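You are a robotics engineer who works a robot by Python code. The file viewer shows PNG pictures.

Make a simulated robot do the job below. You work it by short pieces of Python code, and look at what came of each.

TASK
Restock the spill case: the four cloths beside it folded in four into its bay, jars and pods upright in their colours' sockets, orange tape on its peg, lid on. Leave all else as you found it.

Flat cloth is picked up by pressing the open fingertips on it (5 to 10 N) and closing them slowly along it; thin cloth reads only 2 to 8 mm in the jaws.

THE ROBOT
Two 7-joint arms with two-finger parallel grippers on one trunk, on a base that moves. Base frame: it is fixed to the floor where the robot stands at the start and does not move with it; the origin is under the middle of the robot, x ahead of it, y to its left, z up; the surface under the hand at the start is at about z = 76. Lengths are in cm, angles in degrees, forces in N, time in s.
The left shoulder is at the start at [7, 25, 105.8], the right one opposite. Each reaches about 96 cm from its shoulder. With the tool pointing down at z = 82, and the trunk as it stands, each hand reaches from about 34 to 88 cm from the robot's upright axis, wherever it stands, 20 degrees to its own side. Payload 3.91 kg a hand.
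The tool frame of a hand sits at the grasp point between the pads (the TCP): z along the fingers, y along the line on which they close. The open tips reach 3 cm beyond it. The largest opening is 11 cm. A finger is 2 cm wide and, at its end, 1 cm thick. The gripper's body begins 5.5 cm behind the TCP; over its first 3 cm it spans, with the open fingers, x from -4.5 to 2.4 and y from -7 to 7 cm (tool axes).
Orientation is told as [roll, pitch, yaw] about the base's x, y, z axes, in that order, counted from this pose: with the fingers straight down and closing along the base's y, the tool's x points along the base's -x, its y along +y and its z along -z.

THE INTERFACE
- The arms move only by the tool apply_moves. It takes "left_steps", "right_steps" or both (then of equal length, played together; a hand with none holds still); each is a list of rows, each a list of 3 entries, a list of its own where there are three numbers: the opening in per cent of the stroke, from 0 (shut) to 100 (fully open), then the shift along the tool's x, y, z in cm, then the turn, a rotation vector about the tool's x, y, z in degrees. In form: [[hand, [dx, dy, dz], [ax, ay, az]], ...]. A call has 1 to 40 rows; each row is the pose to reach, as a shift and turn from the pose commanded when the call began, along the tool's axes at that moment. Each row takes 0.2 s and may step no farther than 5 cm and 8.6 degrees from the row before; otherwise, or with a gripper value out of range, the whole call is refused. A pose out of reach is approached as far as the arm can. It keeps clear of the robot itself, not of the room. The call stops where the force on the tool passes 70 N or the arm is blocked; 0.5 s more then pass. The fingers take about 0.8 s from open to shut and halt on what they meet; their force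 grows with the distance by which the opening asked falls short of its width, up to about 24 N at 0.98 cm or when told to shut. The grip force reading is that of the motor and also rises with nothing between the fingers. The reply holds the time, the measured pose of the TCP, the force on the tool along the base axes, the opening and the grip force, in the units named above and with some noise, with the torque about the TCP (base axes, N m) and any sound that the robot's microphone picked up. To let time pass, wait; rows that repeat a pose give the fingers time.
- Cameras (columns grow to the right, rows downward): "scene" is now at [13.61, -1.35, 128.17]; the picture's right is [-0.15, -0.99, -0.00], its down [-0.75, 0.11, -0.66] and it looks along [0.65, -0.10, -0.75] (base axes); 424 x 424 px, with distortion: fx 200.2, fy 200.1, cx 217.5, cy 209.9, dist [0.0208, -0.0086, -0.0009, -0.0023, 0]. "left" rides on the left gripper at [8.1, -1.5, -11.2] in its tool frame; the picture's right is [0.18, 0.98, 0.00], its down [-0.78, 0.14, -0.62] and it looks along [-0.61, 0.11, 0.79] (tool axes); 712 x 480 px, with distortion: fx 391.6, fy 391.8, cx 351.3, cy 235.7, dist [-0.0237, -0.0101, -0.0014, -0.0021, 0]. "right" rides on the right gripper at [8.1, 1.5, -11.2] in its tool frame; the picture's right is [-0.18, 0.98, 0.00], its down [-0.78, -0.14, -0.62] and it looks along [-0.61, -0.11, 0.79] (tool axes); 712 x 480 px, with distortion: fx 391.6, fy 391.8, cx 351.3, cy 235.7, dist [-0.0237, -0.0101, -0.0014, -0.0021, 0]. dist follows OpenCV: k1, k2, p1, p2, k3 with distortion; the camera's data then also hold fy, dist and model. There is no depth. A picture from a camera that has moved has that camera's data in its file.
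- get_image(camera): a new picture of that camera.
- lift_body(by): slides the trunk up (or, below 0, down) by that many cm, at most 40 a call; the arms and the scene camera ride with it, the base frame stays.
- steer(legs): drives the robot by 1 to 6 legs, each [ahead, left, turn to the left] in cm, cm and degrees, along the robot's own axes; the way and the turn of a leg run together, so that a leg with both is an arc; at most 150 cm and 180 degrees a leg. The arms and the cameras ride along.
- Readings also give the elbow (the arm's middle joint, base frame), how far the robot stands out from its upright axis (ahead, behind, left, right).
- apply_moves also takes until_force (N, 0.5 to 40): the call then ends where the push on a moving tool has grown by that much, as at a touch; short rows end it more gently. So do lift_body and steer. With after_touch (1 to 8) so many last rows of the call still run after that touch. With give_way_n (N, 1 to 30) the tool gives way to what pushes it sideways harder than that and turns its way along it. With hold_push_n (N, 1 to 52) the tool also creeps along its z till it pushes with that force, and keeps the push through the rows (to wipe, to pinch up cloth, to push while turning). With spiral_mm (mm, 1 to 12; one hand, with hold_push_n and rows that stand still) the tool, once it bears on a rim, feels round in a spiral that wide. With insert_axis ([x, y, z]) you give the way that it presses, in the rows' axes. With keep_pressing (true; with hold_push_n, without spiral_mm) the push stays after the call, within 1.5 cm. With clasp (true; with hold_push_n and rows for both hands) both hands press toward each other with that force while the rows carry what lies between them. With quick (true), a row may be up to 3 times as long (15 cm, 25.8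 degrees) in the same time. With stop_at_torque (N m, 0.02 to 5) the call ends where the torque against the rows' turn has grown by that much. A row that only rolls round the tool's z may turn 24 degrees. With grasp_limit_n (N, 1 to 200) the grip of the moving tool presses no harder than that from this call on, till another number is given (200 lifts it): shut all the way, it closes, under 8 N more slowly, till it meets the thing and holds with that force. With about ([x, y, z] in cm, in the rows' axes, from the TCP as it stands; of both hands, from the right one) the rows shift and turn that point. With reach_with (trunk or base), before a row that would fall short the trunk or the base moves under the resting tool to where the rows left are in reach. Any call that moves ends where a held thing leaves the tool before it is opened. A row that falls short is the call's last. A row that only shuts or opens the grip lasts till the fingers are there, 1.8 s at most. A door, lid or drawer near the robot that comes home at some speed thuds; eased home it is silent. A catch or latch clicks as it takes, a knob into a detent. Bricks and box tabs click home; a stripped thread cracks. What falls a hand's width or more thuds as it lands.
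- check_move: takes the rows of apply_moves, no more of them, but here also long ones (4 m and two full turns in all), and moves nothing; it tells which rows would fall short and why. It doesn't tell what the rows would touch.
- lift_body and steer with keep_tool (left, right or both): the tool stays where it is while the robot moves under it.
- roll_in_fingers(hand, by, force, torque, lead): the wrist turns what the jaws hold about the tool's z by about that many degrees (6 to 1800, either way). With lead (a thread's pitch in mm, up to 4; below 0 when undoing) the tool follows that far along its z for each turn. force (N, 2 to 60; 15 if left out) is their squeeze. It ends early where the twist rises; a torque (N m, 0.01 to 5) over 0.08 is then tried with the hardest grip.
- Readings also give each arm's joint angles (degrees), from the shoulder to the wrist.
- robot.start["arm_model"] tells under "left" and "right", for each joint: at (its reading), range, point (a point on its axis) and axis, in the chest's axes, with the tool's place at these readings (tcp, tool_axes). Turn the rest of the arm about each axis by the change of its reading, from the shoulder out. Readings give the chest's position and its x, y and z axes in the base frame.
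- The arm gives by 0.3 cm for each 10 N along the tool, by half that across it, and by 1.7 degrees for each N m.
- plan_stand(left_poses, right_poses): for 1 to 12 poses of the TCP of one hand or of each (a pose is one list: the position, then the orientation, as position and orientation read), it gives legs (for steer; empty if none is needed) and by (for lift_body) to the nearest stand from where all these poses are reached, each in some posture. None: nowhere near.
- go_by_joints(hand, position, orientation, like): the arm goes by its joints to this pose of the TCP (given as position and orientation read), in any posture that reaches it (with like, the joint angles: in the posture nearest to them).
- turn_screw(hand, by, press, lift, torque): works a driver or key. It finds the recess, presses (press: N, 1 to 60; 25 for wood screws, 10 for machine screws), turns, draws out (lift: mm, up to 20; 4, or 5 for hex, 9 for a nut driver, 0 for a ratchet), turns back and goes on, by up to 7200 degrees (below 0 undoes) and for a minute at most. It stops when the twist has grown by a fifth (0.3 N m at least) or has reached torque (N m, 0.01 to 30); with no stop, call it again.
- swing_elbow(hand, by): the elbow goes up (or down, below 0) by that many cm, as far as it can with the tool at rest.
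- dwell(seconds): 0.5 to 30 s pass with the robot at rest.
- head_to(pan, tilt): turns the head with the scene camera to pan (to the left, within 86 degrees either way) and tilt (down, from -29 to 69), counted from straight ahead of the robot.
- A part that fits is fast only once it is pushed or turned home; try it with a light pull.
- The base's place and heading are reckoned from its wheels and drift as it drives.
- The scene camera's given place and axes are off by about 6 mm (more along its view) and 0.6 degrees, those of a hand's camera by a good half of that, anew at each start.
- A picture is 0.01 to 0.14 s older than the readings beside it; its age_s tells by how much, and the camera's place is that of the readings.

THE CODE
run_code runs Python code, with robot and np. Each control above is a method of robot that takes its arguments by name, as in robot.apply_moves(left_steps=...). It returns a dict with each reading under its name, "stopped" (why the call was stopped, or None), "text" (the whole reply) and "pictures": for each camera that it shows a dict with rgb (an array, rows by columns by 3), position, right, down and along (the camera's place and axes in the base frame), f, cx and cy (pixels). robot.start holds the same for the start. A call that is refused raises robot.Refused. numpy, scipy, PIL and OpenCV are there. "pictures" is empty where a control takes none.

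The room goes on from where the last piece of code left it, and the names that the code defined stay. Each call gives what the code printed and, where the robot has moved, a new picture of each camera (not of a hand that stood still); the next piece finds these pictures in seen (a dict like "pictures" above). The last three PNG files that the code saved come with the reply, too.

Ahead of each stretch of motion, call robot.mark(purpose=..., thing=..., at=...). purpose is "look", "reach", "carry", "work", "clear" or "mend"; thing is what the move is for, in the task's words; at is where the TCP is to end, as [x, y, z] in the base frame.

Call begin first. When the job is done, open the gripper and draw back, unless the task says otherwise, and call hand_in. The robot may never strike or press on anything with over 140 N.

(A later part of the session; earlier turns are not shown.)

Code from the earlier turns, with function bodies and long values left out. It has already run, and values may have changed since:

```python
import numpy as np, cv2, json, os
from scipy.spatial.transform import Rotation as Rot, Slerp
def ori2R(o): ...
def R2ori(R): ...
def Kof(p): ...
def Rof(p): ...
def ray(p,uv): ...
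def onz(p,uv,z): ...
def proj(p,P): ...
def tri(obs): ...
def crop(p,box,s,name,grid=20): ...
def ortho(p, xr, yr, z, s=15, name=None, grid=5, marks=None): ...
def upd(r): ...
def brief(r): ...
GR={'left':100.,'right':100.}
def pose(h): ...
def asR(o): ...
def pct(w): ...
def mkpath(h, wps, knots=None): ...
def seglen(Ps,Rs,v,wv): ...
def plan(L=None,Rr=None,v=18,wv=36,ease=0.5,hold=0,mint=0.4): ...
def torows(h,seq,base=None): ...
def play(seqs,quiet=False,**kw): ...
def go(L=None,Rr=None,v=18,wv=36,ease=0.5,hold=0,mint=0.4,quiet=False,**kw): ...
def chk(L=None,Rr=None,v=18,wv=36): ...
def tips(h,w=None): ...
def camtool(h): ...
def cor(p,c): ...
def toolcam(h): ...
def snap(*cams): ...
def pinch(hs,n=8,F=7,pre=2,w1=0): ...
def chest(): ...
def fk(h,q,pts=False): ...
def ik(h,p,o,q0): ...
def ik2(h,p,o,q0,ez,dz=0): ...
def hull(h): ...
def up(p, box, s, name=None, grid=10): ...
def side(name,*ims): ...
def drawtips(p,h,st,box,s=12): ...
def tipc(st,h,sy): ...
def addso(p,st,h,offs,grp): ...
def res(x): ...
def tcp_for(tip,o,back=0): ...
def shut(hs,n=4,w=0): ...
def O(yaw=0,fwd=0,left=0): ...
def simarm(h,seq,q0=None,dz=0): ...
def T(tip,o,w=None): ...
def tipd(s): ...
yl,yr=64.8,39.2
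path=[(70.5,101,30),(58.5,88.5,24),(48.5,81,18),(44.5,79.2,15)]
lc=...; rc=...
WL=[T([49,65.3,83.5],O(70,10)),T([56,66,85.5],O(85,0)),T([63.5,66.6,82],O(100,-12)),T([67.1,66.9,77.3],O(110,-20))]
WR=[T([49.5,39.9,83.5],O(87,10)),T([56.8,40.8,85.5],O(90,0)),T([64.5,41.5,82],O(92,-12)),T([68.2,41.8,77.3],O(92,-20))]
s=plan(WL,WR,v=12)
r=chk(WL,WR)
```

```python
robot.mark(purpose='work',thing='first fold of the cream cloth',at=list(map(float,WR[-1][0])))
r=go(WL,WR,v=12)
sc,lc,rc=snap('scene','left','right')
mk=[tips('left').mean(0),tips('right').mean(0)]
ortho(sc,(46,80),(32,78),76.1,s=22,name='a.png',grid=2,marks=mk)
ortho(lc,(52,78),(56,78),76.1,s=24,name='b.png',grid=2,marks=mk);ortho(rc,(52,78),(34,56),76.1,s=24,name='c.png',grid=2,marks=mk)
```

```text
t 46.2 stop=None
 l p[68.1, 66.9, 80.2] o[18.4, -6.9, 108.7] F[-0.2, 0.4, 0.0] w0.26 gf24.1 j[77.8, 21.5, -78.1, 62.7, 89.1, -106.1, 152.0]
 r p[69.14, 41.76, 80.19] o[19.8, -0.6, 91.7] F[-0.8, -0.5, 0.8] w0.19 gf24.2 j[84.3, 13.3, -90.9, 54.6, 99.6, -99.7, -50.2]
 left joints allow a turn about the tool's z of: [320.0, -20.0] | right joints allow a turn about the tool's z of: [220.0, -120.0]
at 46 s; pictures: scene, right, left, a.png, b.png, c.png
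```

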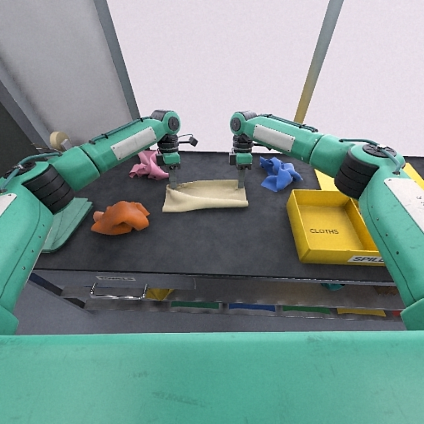

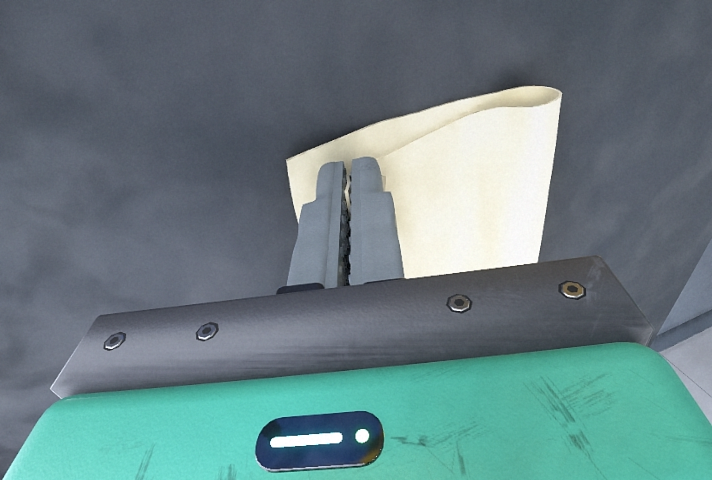

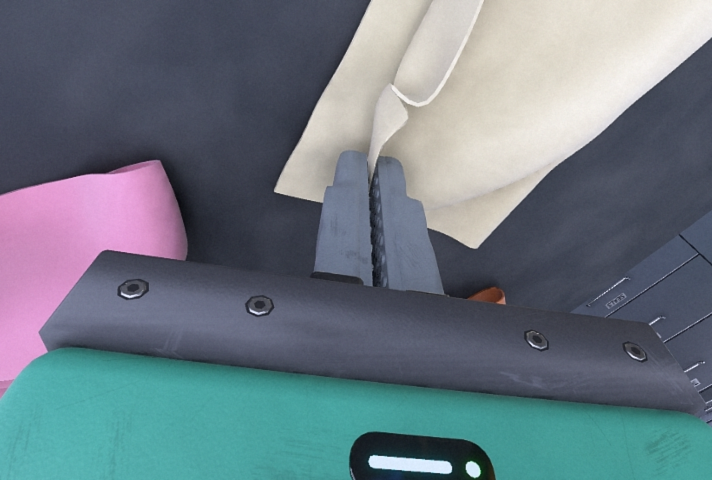

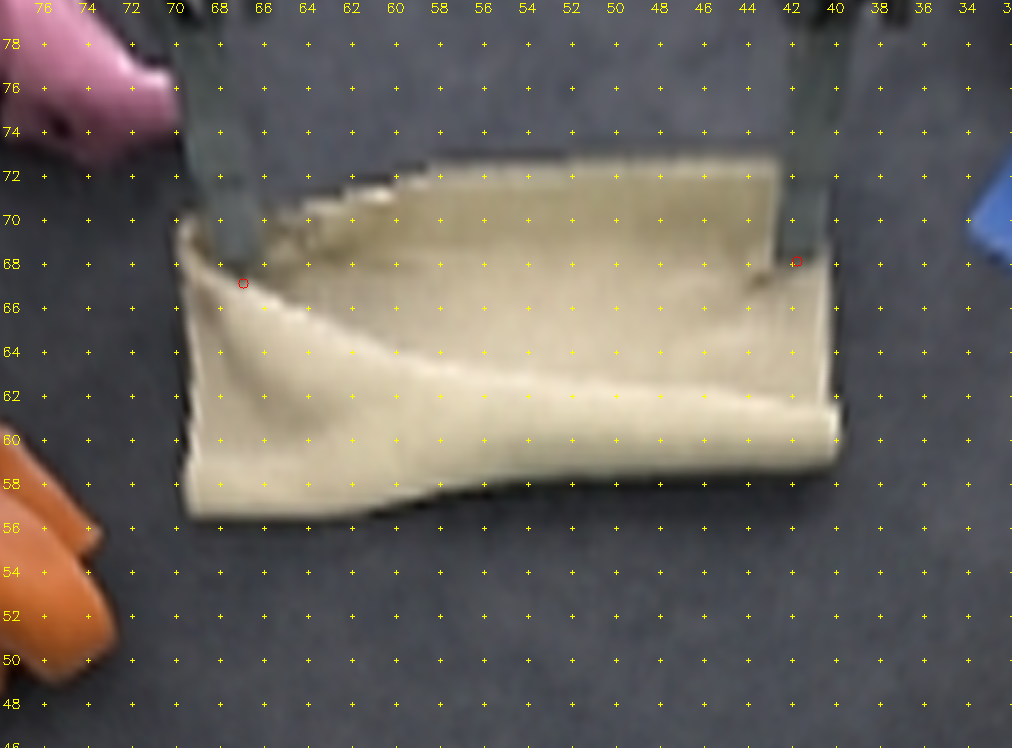

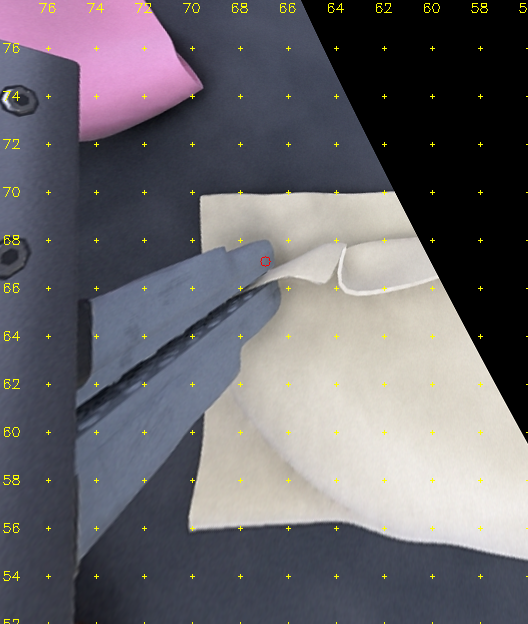

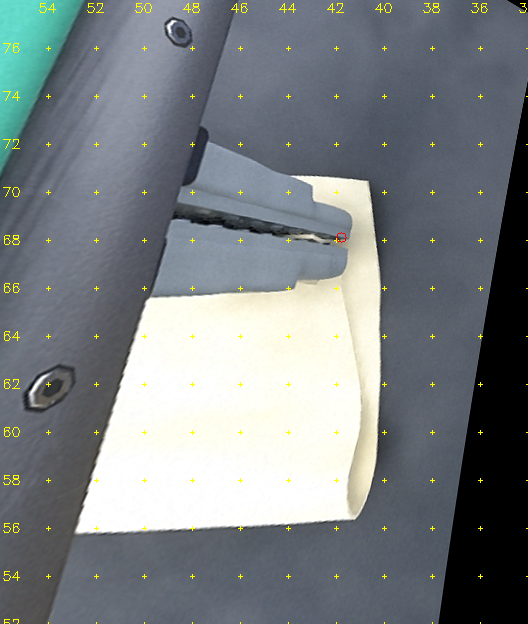

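```python
robot.mark(purpose='clear',thing='the cream cloth, folded once',at=[63,66,86])
WL=[T([68.0,67.4,77.5],O(110,-20),2.6),T([69.5,67.6,80.5],O(105,-16),3.2),T([67,67,85],O(60,-5),4),T([63.2,66.3,84],O(3,0),4.5)]
WR=[T([68.7,41.6,77.5],O(92,-20),2.6),T([70,41.4,80.5],O(90,-16),3.2),T([67,37,87],O(55,-5),4.5),T([62,29,92],O(5,0),5.5)]
r=go([WL[0]],[WR[0]],mint=0.5,ease=0.2,quiet=True)
r=go(WL[1:],WR[1:],v=14,wv=40)
sc,lc,rc=snap('scene','left','right')
mk=[tips('left').mean(0),tips('right').mean(0)]
ortho(sc,(46,80),(32,78),76.3,s=22,name='a.png',grid=2,marks=mk)
ortho(lc,(52,78),(50,78),76.3,s=30,name='b.png',grid=2,marks=list(tips('left')))
```

```text
t 51.4 stop=None
 l p[63.1, 66.31, 87.0] o[0.0, 0.0, 3.0] F[-0.1, -0.1, -0.3] w4.45 gf0.0 j[82.5, 33.1, -78.6, 92.1, 83.8, -97.4, 61.3]
 r p[61.94, 28.96, 94.99] o[0.0, -0.3, 5.2] F[0.0, 0.1, -0.1] w5.57 gf0.1 j[98.8, 42.2, -89.8, 94.6, 96.6, -95.1, 47.2]
 left joints allow a turn about the tool's z of: [230.0, -110.0] | right joints allow a turn about the tool's z of: [120.0, -210.0]
at 51 s; pictures: scene, right, left, a.png, b.png
```

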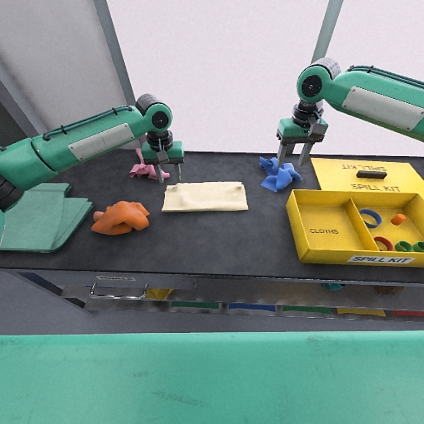

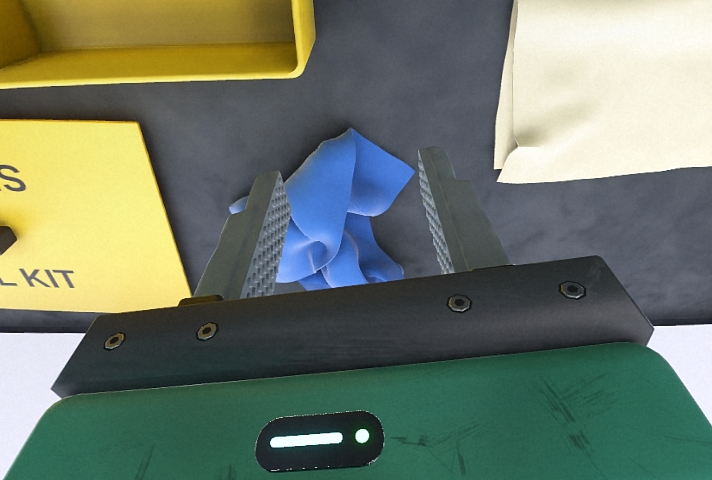

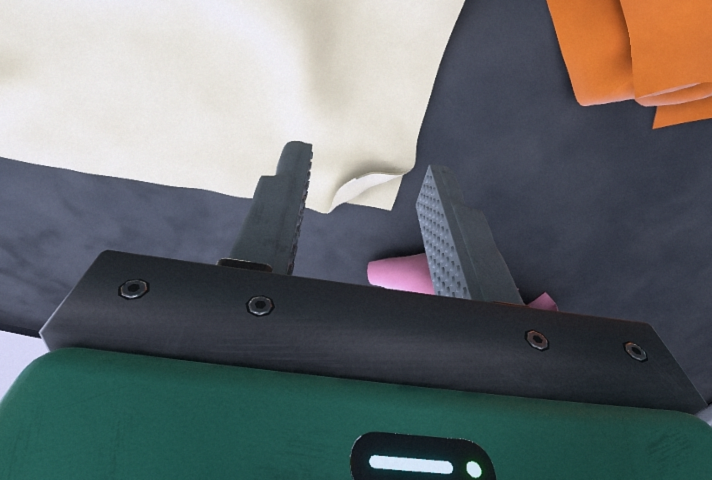

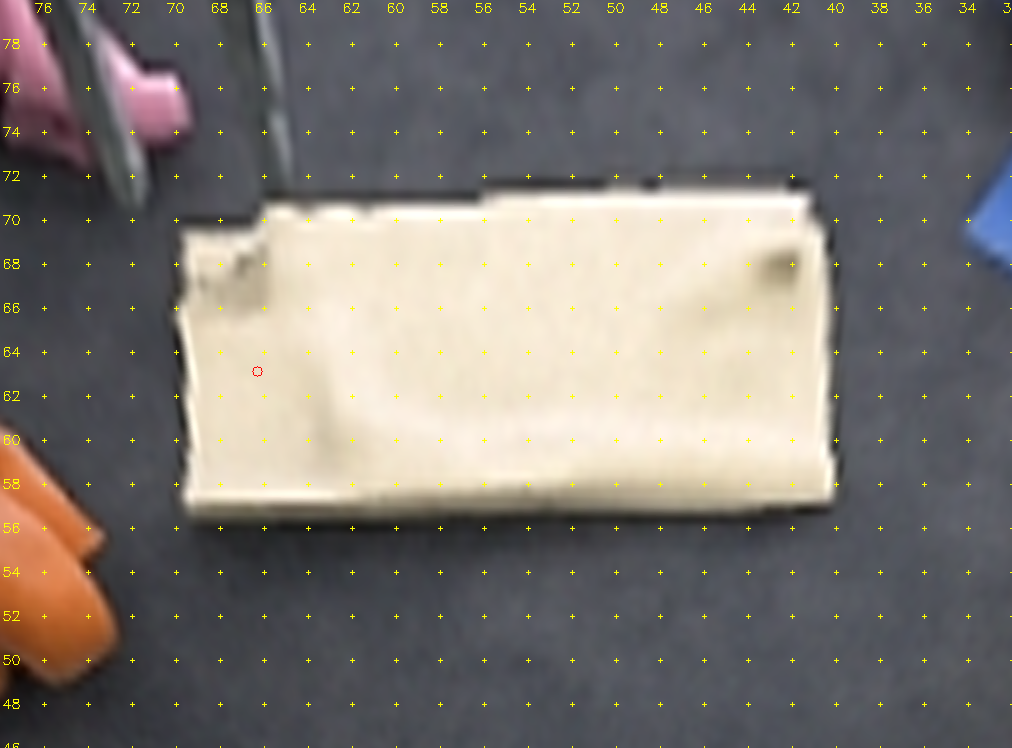

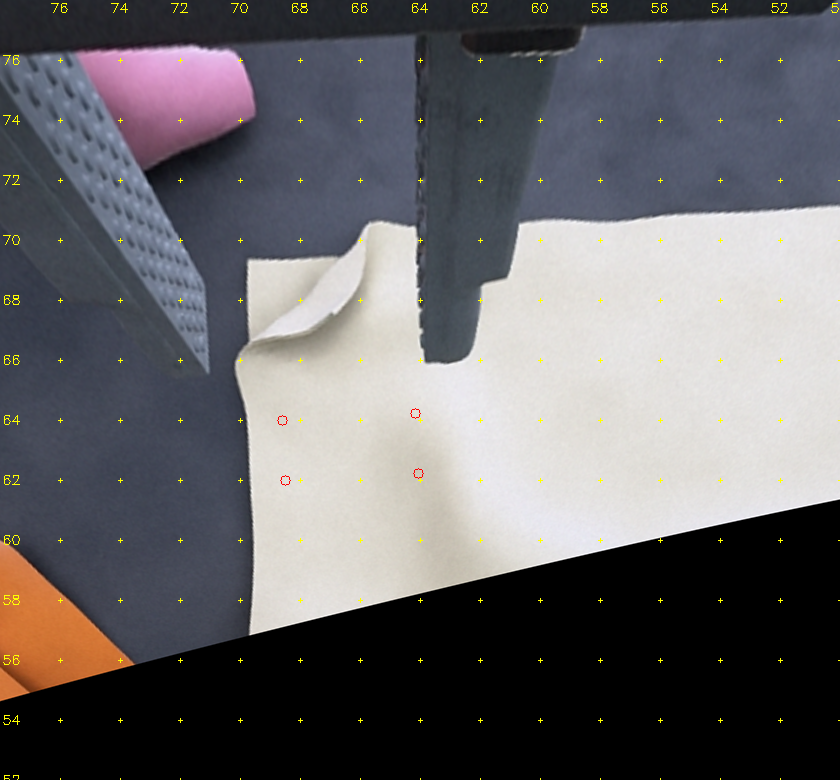

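```python
robot.mark(purpose='work',thing='smooth the curled corner of the cream cloth',at=[70.5,68,79.6])
o=O(3,0)
WL=[T([64.3,62.6,78.5],o),T([65.6,62.9,76.7],o),T([68,65.3,76.6],o),T([70.6,67.9,76.6],o),T([70.3,68.3,79.5],o),T([63.4,66.6,81],O(1,0))]
r=go(WL,v=9)
sc,lc=snap('scene','left')
ortho(sc,(46,80),(32,78),76.3,s=22,name='a.png',grid=2,marks=mk)
ortho(lc,(52,78),(50,78),76.3,s=30,name='b.png',grid=2,marks=list(tips('left')))
```

```text
t 55.4 stop=None
 l p[63.45, 66.55, 84.01] o[0.0, -0.3, 1.3] F[0.1, 0.3, -0.3] w4.45 gf0.0 j[80.5, 33.3, -80.0, 91.6, 81.8, -94.6, 58.9]
 r p[61.95, 28.91, 94.98] o[0.0, -0.3, 5.3] F[-0.2, -0.1, -0.1] w5.57 gf0.1 j[98.8, 42.2, -89.8, 94.6, 96.6, -95.2, 47.1]
 left joints allow a turn about the tool's z of: [230.0, -110.0]
at 55 s; pictures: scene, left, a.png, b.png
```

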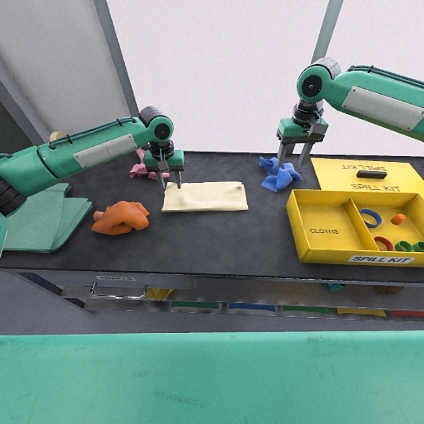

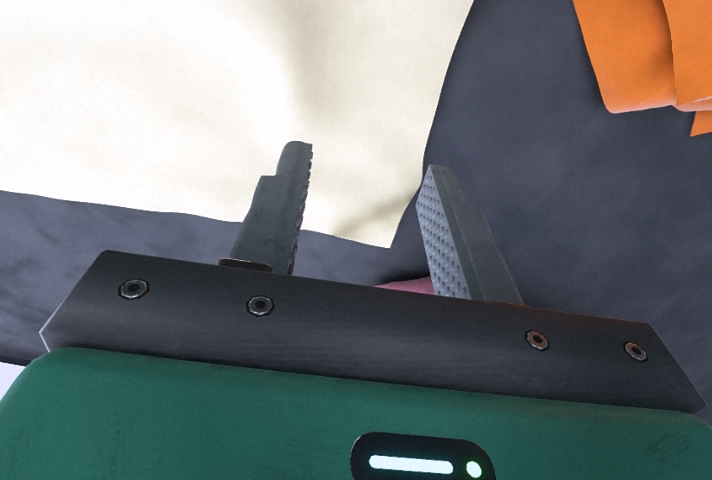

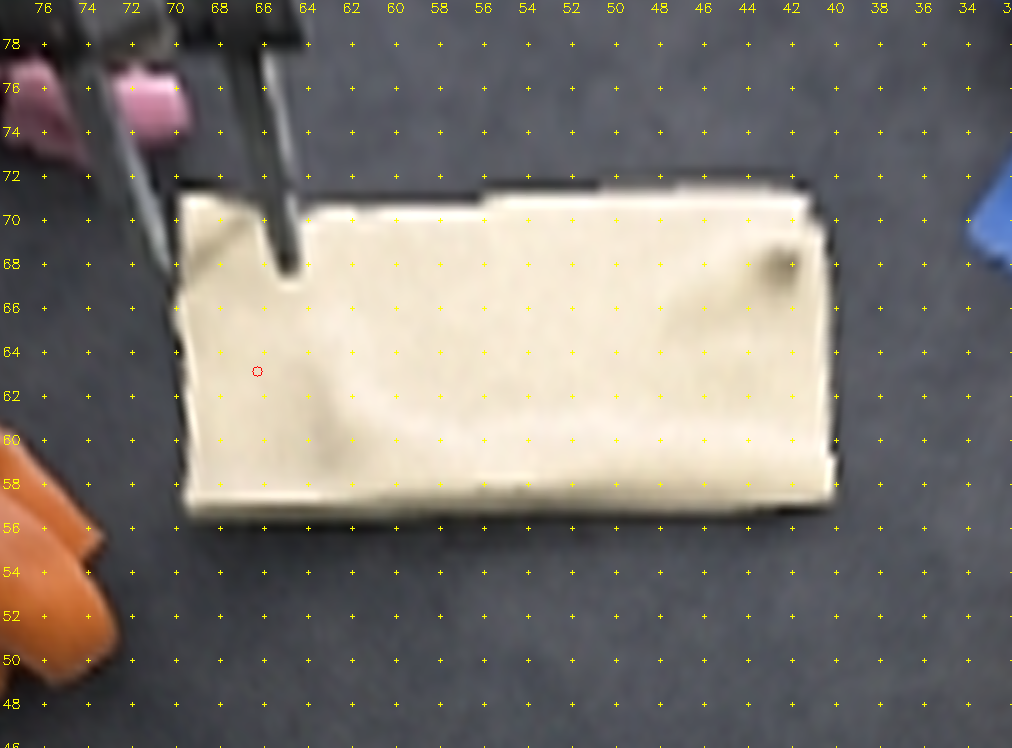

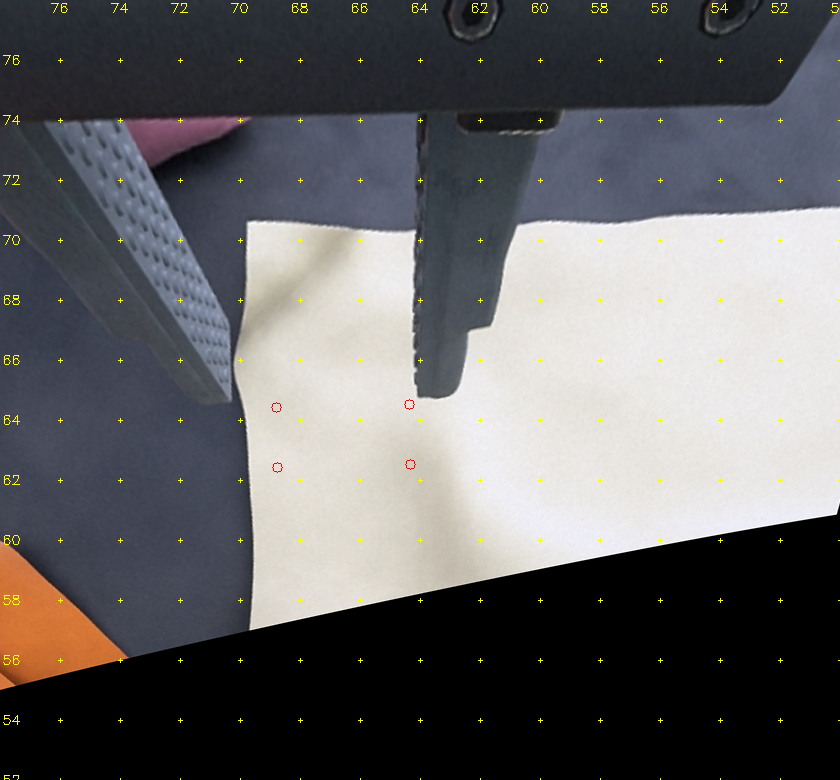

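```python
robot.mark(purpose='reach',thing='left end of the folded cream cloth',at=[63.8,67.3,79])
r=go([T([63.8,67.3,76.5],O(0,0),3.4)],v=8,quiet=True)
robot.mark(purpose='work',thing='pinch the end of the cream cloth',at=[63.8,67.3,79])
r=pinch(['left'],n=7,pre=3)
lc=snap('left');crop(lc,(200,40,520,280),3,'a.png')
```

```text
t 60.9 stop=None
 l p[63.78, 67.29, 78.97] o[-0.2, -0.1, -0.2] F[0.4, -1.0, 7.4] w0.22 gf24.1 j[76.3, 33.6, -81.1, 89.7, 78.5, -90.7, 55.3]
 r p[61.9, 28.89, 94.99] o[0.1, -0.3, 5.3] F[0.1, 0.0, 0.0] w5.57 gf0.1 j[98.8, 42.2, -89.8, 94.5, 96.6, -95.2, 47.0]
 left joints allow a turn about the tool's z of: [220.0, -120.0]
at 61 s; pictures: scene, left, a.png
```

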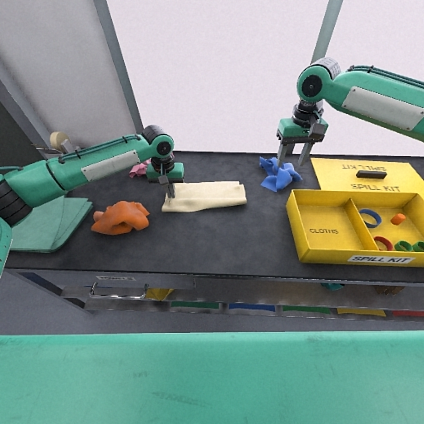

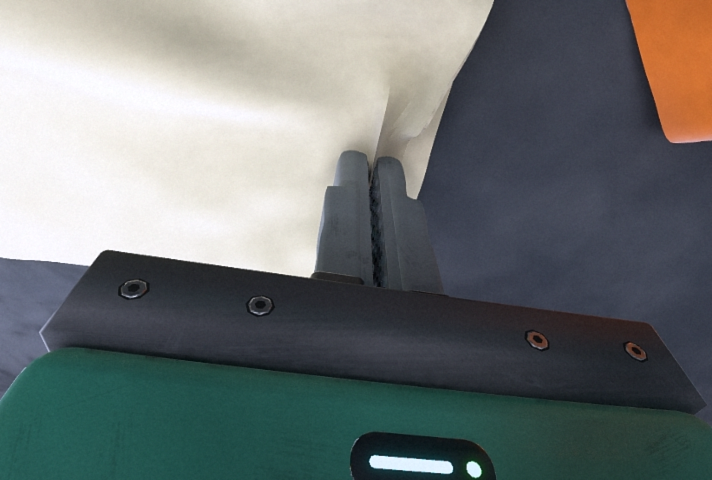

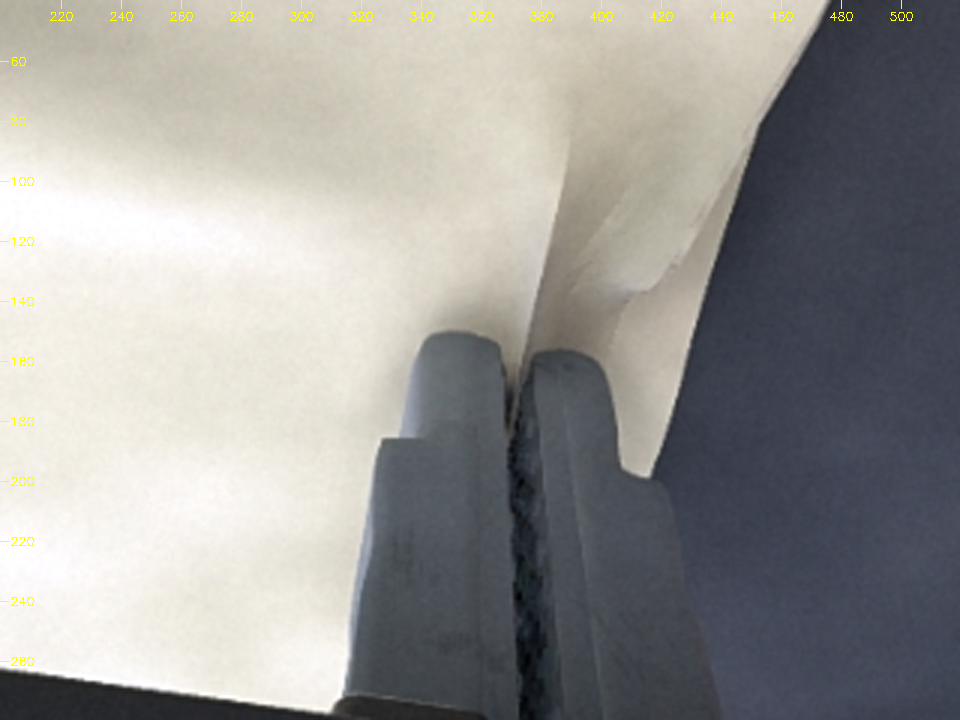

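```python
sc=snap('scene')
ortho(sc,(46,80),(32,78),76.3,s=22,name='a.png',grid=2)
ortho(lc,(54,76),(56,76),76.1,s=40,name='b.png',grid=2,marks=list(tips('left')))
```

```text
at 61 s; pictures: a.png, b.png
```

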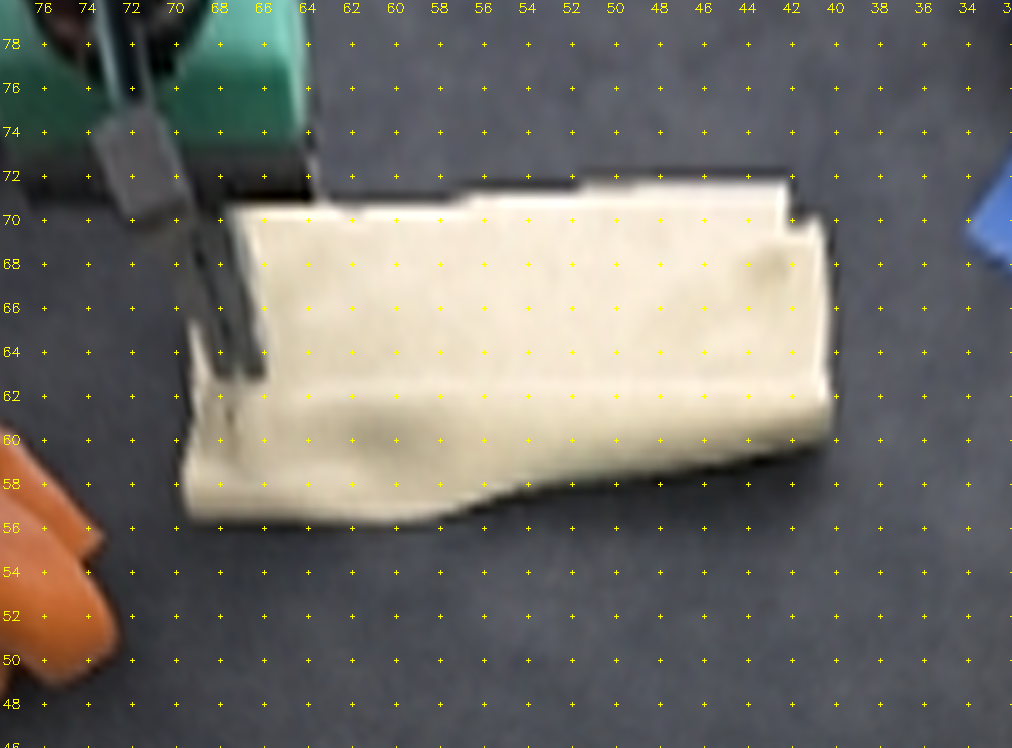

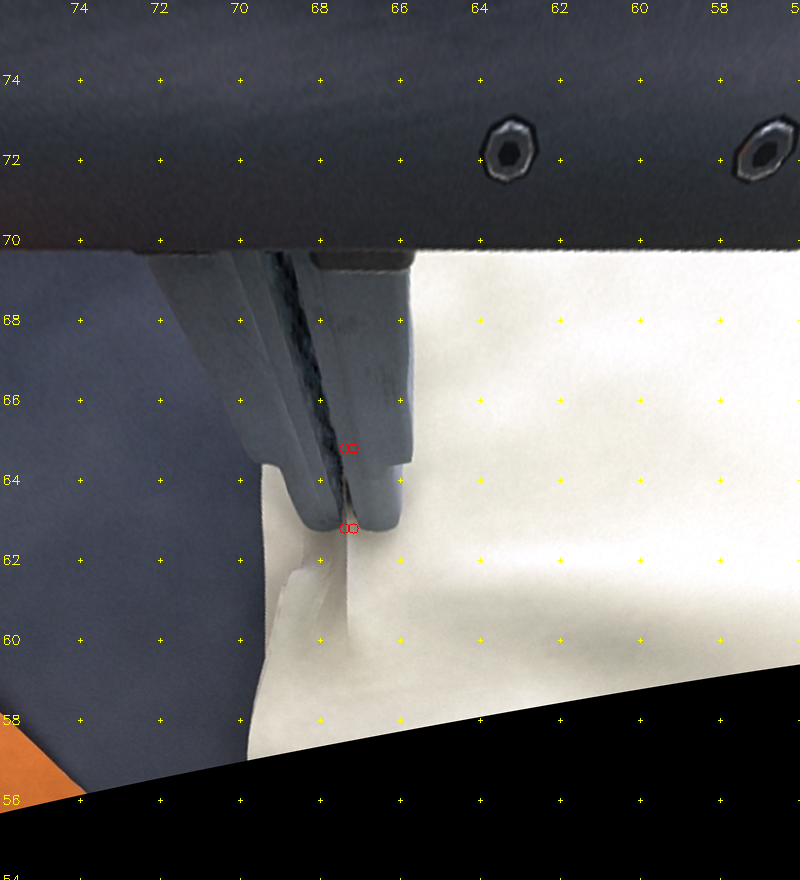

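```python
robot.mark(purpose='mend',thing='regrip both layers of the cream cloth',at=[63.8,68.2,79])
rows=[[float(x),[0,0,0],[0,0,0]] for x in np.linspace(0,pct(3.4),7)[1:]]+[[pct(3.4),[0,0,0],[0,0,0]]]
r=upd(robot.apply_moves(left_steps=rows,hold_push_n=5));GR['left']=pct(3.4);brief(r)
r=go([T([63.8,67.4,77.2],O(0,0),3.4),T([63.8,68.3,77.2],O(0,0),4.4)],v=5,ease=0.2)
sc,lc=snap('scene','left')
ortho(sc,(46,80),(32,78),76.3,s=22,name='a.png',grid=2)
ortho(lc,(54,76),(56,76),76.1,s=40,name='b.png',grid=2,marks=list(tips('left')))
```

```text
t 67.9 stop=None
 l p[63.78, 67.25, 78.97] o[-0.1, 0.1, -0.4] F[-0.1, -1.2, 5.6] w3.33 gf0.0 j[76.3, 33.4, -81.0, 89.6, 78.5, -91.0, 55.2]
 r p[61.91, 28.89, 94.99] o[0.1, -0.3, 5.3] F[0.1, 0.1, 0.0] w5.57 gf0.2 j[98.8, 42.2, -89.8, 94.6, 96.6, -95.2, 47.0]
 left joints allow a turn about the tool's z of: [220.0, -120.0]
t 69.1 stop=None
 l p[63.78, 68.38, 79.91] o[0.1, 0.1, 0.2] F[0.0, -0.2, -0.4] w4.38 gf0.0 j[76.8, 34.8, -80.3, 90.5, 79.0, -92.0, 55.2]
 r p[61.94, 28.92, 94.98] o[0.0, -0.3, 5.3] F[-0.1, 0.1, -0.2] w5.57 gf0.1 j[98.8, 42.2, -89.8, 94.6, 96.6, -95.2, 47.1]
 left joints allow a turn about the tool's z of: [220.0, -120.0]
at 69 s; pictures: scene, left, a.png, b.png
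```

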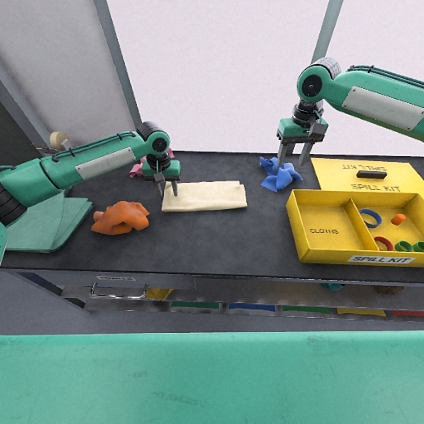

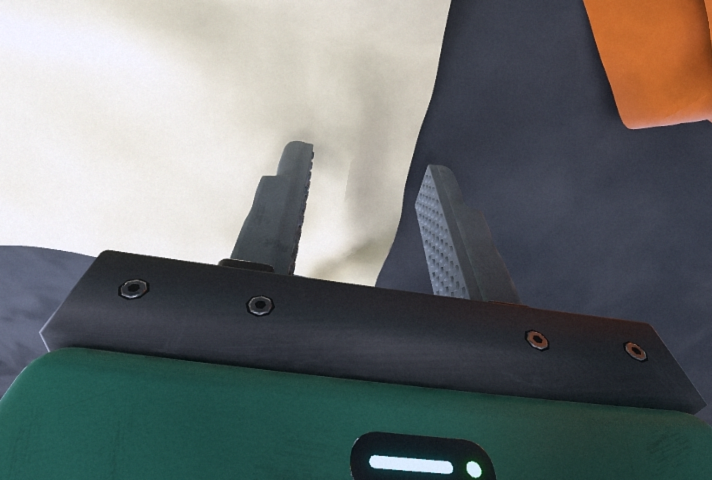

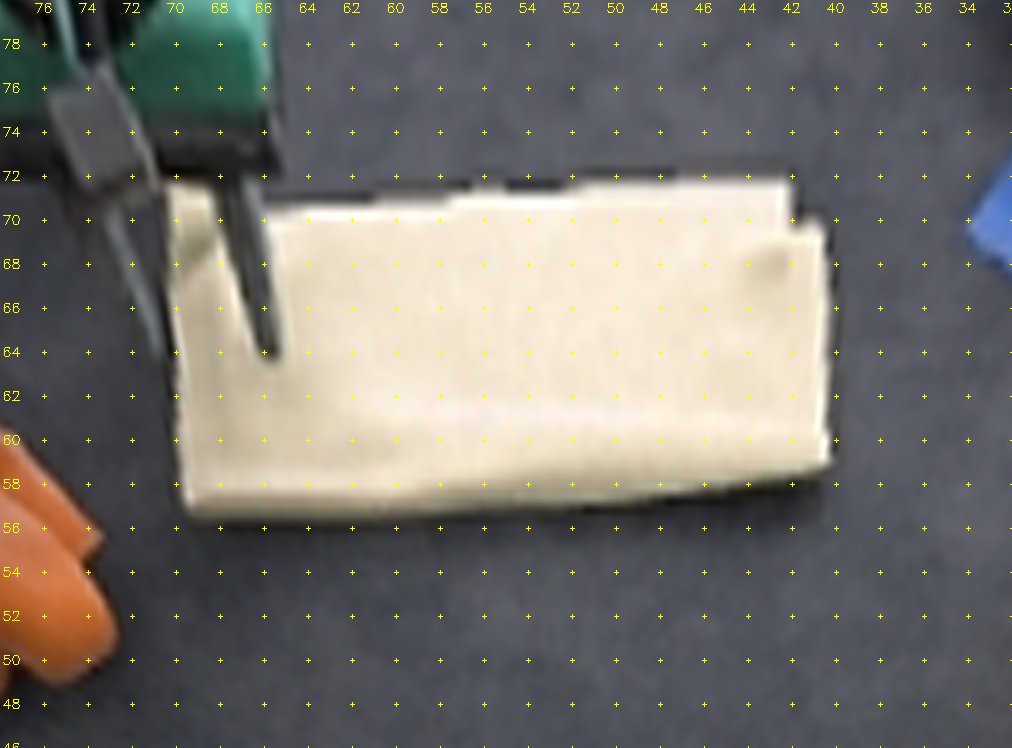

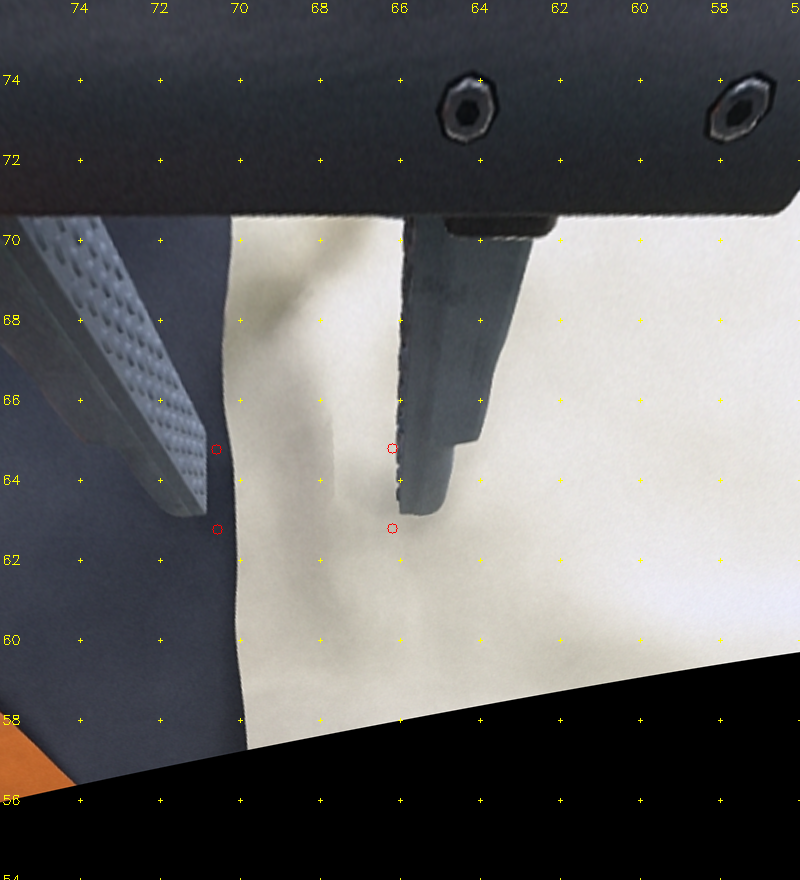

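```python
def scoop(h,sgn,n=9,F=7,pre=3,keep=1.0):
    # the finger on the tool's sgn*y side stays where it is
    g=GR[h];w=g*.11
    rows=[[g,[0,0,0],[0,0,0]]]*pre+[[float(g*(1-s)),[0,float(sgn*keep*w/2*s),0],[0,0,0]] for s in np.linspace(0,1,n+1)[1:]]
    rows.append(rows[-1]);GR[h]=0
    r=upd(robot.apply_moves(**{h+'_steps':rows},hold_push_n=F));brief(r);return r
robot.mark(purpose='work',thing='pinch both layers of the cream cloth',at=[63.8,66.2,79])
r=go([T([63.8,68.4,76.3],O(0,0,-2))],v=4,ease=0.2,mint=0.2,quiet=True)
r=scoop('left',-1)
sc,lc=snap('scene','left');crop(lc,(200,40,520,280),3,'a.png')
ortho(sc,(46,80),(32,78),76.3,s=22,name='b.png',grid=2)
```

```text
t 72.7 stop=None
 l p[63.85, 66.49, 78.88] o[-1.9, 0.0, 0.3] F[0.2, 4.6, 6.7] w0.32 gf23.9 j[75.3, 33.0, -79.7, 89.5, 78.6, -90.3, 55.8]
 r p[61.95, 28.94, 94.99] o[0.0, -0.3, 5.3] F[0.2, -0.2, 0.0] w5.57 gf0.0 j[98.8, 42.2, -89.8, 94.5, 96.6, -95.2, 47.0]
 left joints allow a turn about the tool's z of: [220.0, -120.0]
at 73 s; pictures: scene, left, a.png, b.png
```

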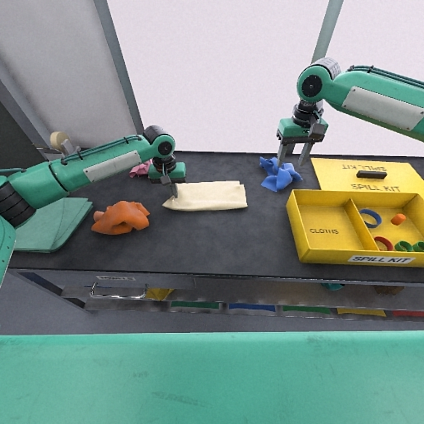

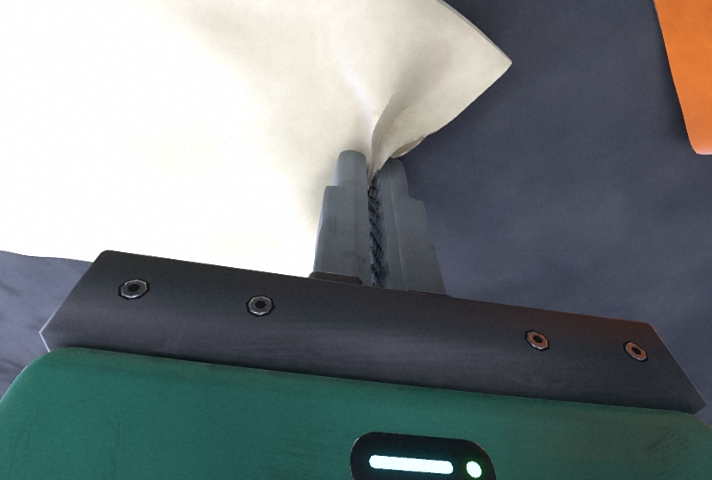

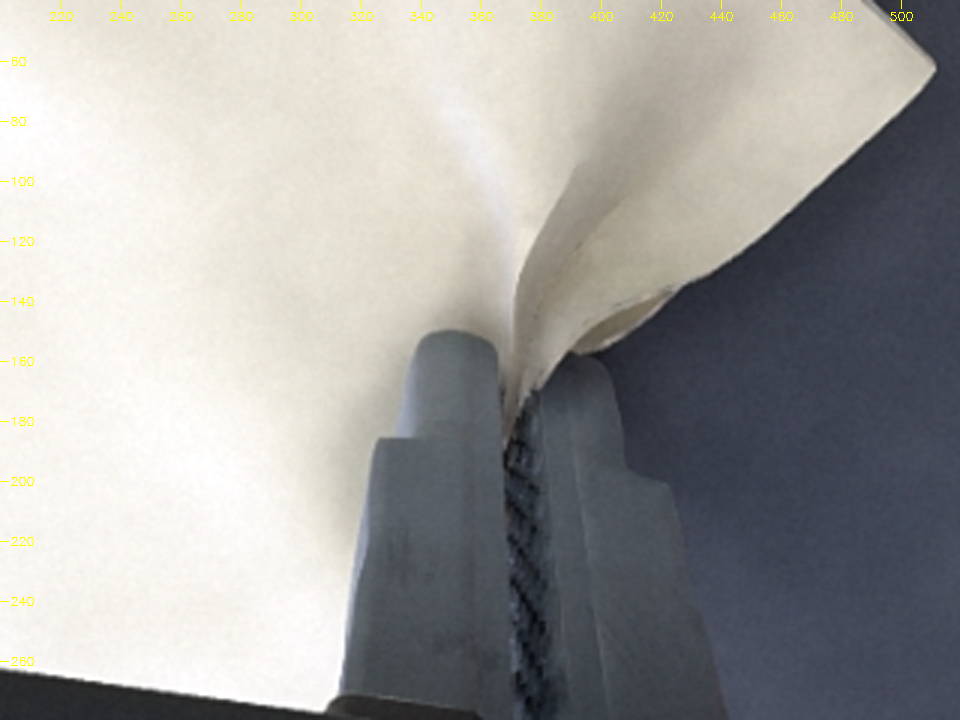

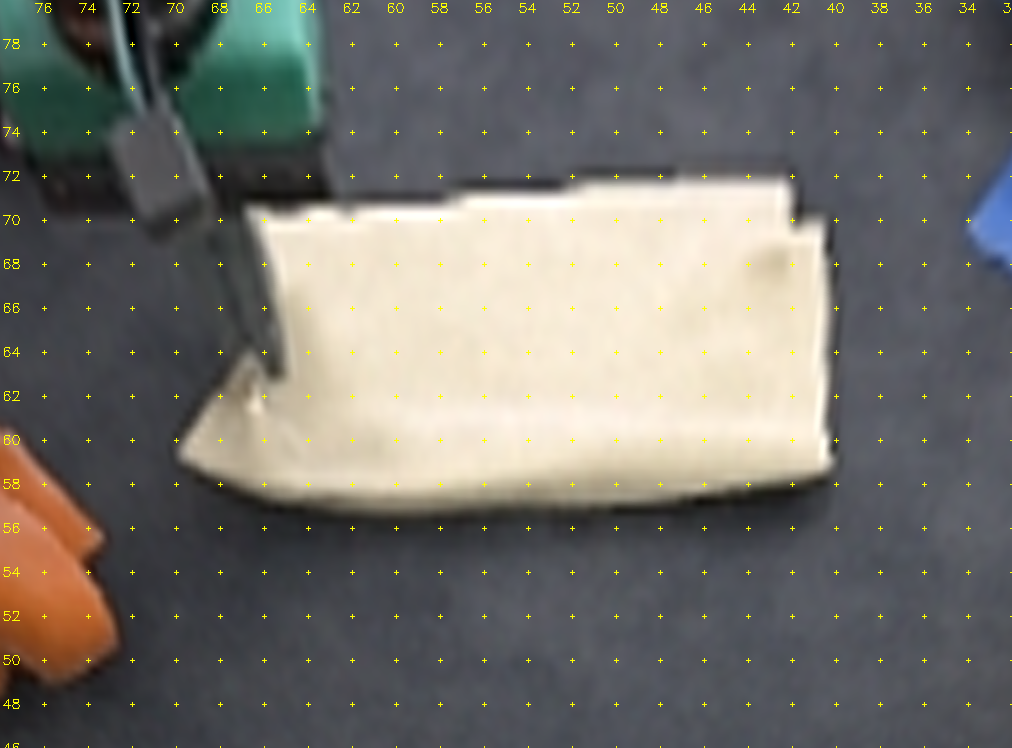

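```python
WL=[T([63.9,64.3,81.5],O(0,0,-6)),T([64.1,56,85.3],O(0,0,0)),T([64.2,47.5,82.5],O(0,0,9)),T([64.2,42.8,78.0],O(0,0,16))]
WR=[T([61,17,92],O(0,0,0),4.6)]
s=plan(WL,WR,v=12);r=chk(WL,WR)
for h in s: o=simarm(h,s[h]);print(h,o[-1],min(x[1][2] for x in o))
if 'every row' in r['text']:
    robot.mark(purpose='work',thing='second fold of the cream cloth',at=list(map(float,WL[-1][0])))
    r=go(WL,WR,v=12)
    sc,lc,rc=snap('scene','left','right')
    ortho(sc,(46,80),(32,78),76.3,s=22,name='a.png',grid=2,marks=[tips('left').mean(0)])
    ortho(lc,(52,76),(34,60),76.3,s=32,name='b.png',grid=2,marks=list(tips('left')))
```

```text
rows 12 every row is in reach
left (array([  82.98,   -7.69,  -89.18,   55.85,   76.14, -101.97,   63.41]), array([ 46.23,  69.09, 100.92]), np.float64(1.4210854715202004e-14)) 97.35578308318921
right (array([ 98.89,  54.3 , -90.34,  93.77,  95.71, -96.47,  39.41]), array([ 31.33,  -4.79, 109.64]), np.float64(2.1316282072803006e-14)) 109.6437137450169
t 77.1 stop=None
 l p[64.06, 41.72, 80.66] o[15.8, -0.2, -0.3] F[0.2, 0.3, -0.2] w0.32 gf23.8 j[82.8, -6.9, -88.7, 58.0, 75.7, -102.0, 64.5]
 r p[60.92, 17.05, 94.99] o[0.1, 0.1, 0.2] F[-0.2, 0.2, 0.1] w4.67 gf0.0 j[99.3, 54.5, -90.3, 94.9, 95.9, -96.7, 40.1]
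 left joints allow a turn about the tool's z of: [230.0, -110.0] | right joints allow a turn about the tool's z of: [130.0, -210.0]
at 77 s; pictures: scene, right, left, a.png, b.png
```

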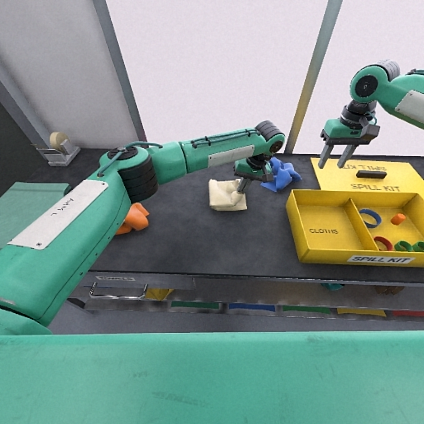

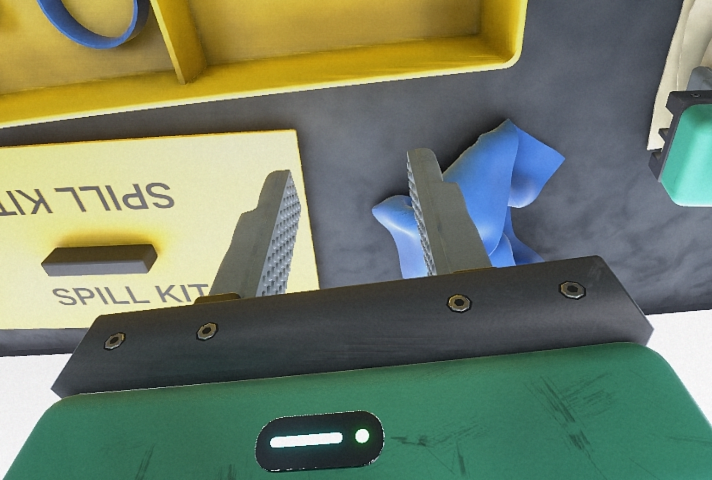

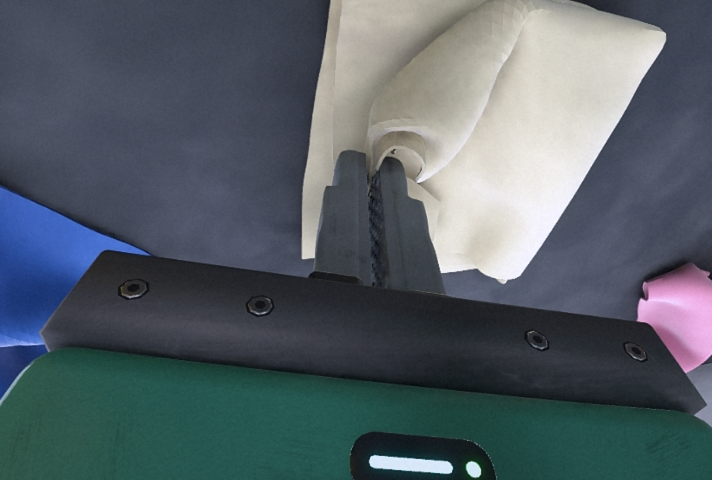

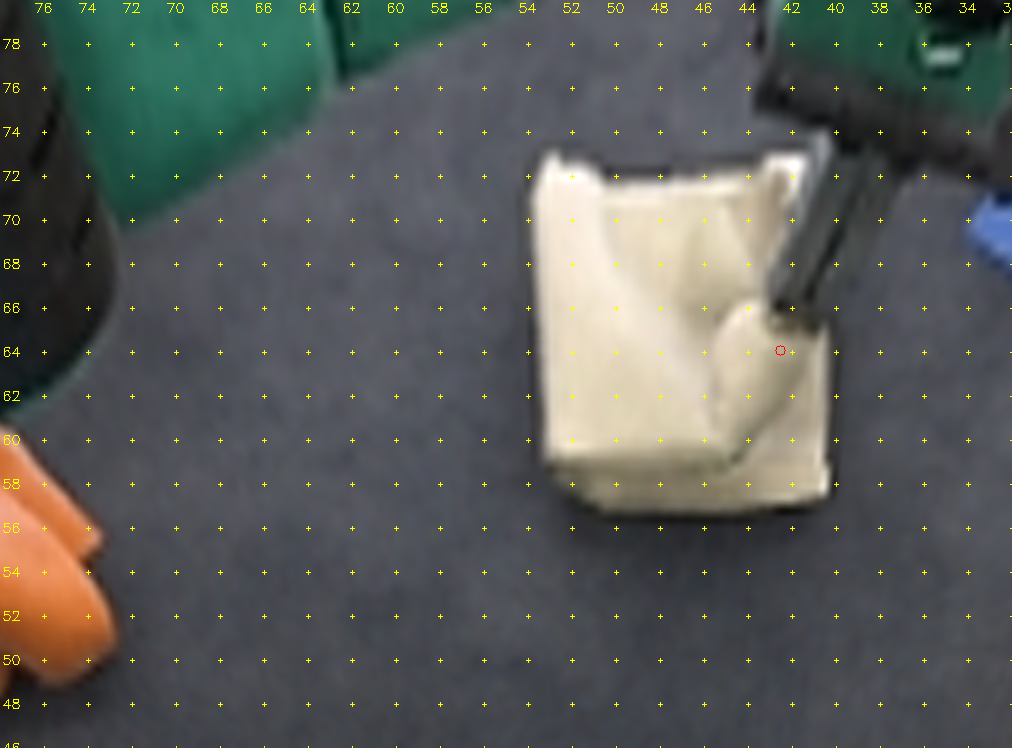

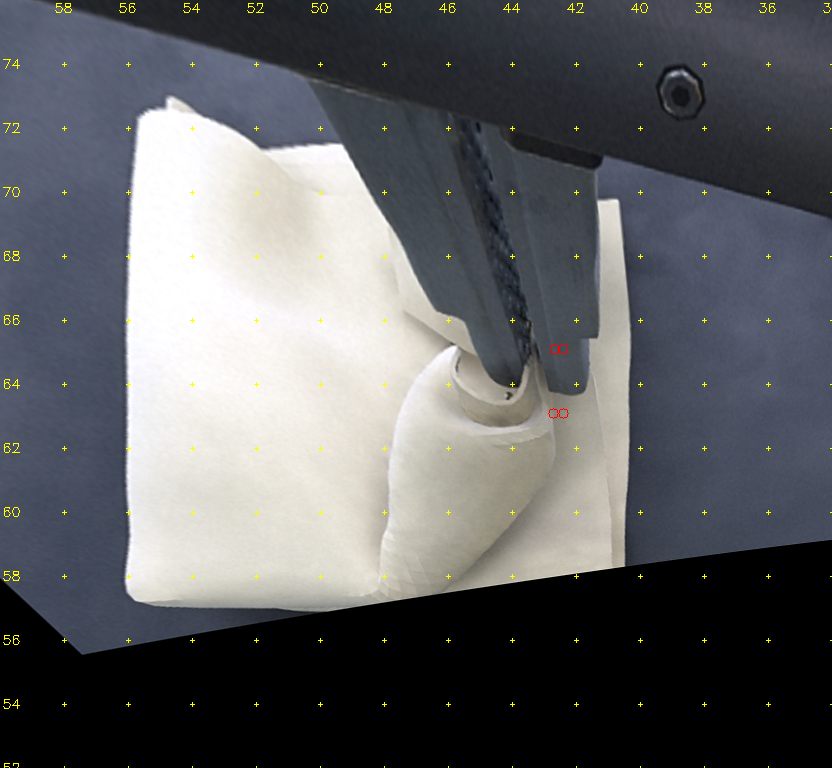

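```python
robot.mark(purpose='clear',thing='the cream cloth, folded twice',at=[64.1,41,80.6])
r=go([T([64.1,41.6,77.9],O(0,0,12),3.6)],mint=0.8,ease=0.2,hold=1)
sc,lc=snap('scene','left')
ortho(sc,(50,78),(32,60),76.3,s=28,name='a.png',grid=2,marks=[tips('left').mean(0)])
crop(lc,(240,0,700,300),2.5,'b.png')
```

```text
t 78.3 stop=None
 l p[64.07, 41.05, 80.85] o[11.8, 0.1, 0.0] F[0.3, 0.3, -0.2] w3.55 gf0.1 j[82.1, -6.1, -86.8, 59.0, 76.1, -100.0, 64.9]
 r p[60.91, 17.06, 94.99] o[0.1, 0.1, 0.2] F[0.0, 0.2, 0.0] w4.67 gf0.0 j[99.3, 54.5, -90.3, 94.9, 95.9, -96.7, 40.1]
 left joints allow a turn about the tool's z of: [230.0, -110.0]
at 78 s; pictures: scene, left, a.png, b.png
```

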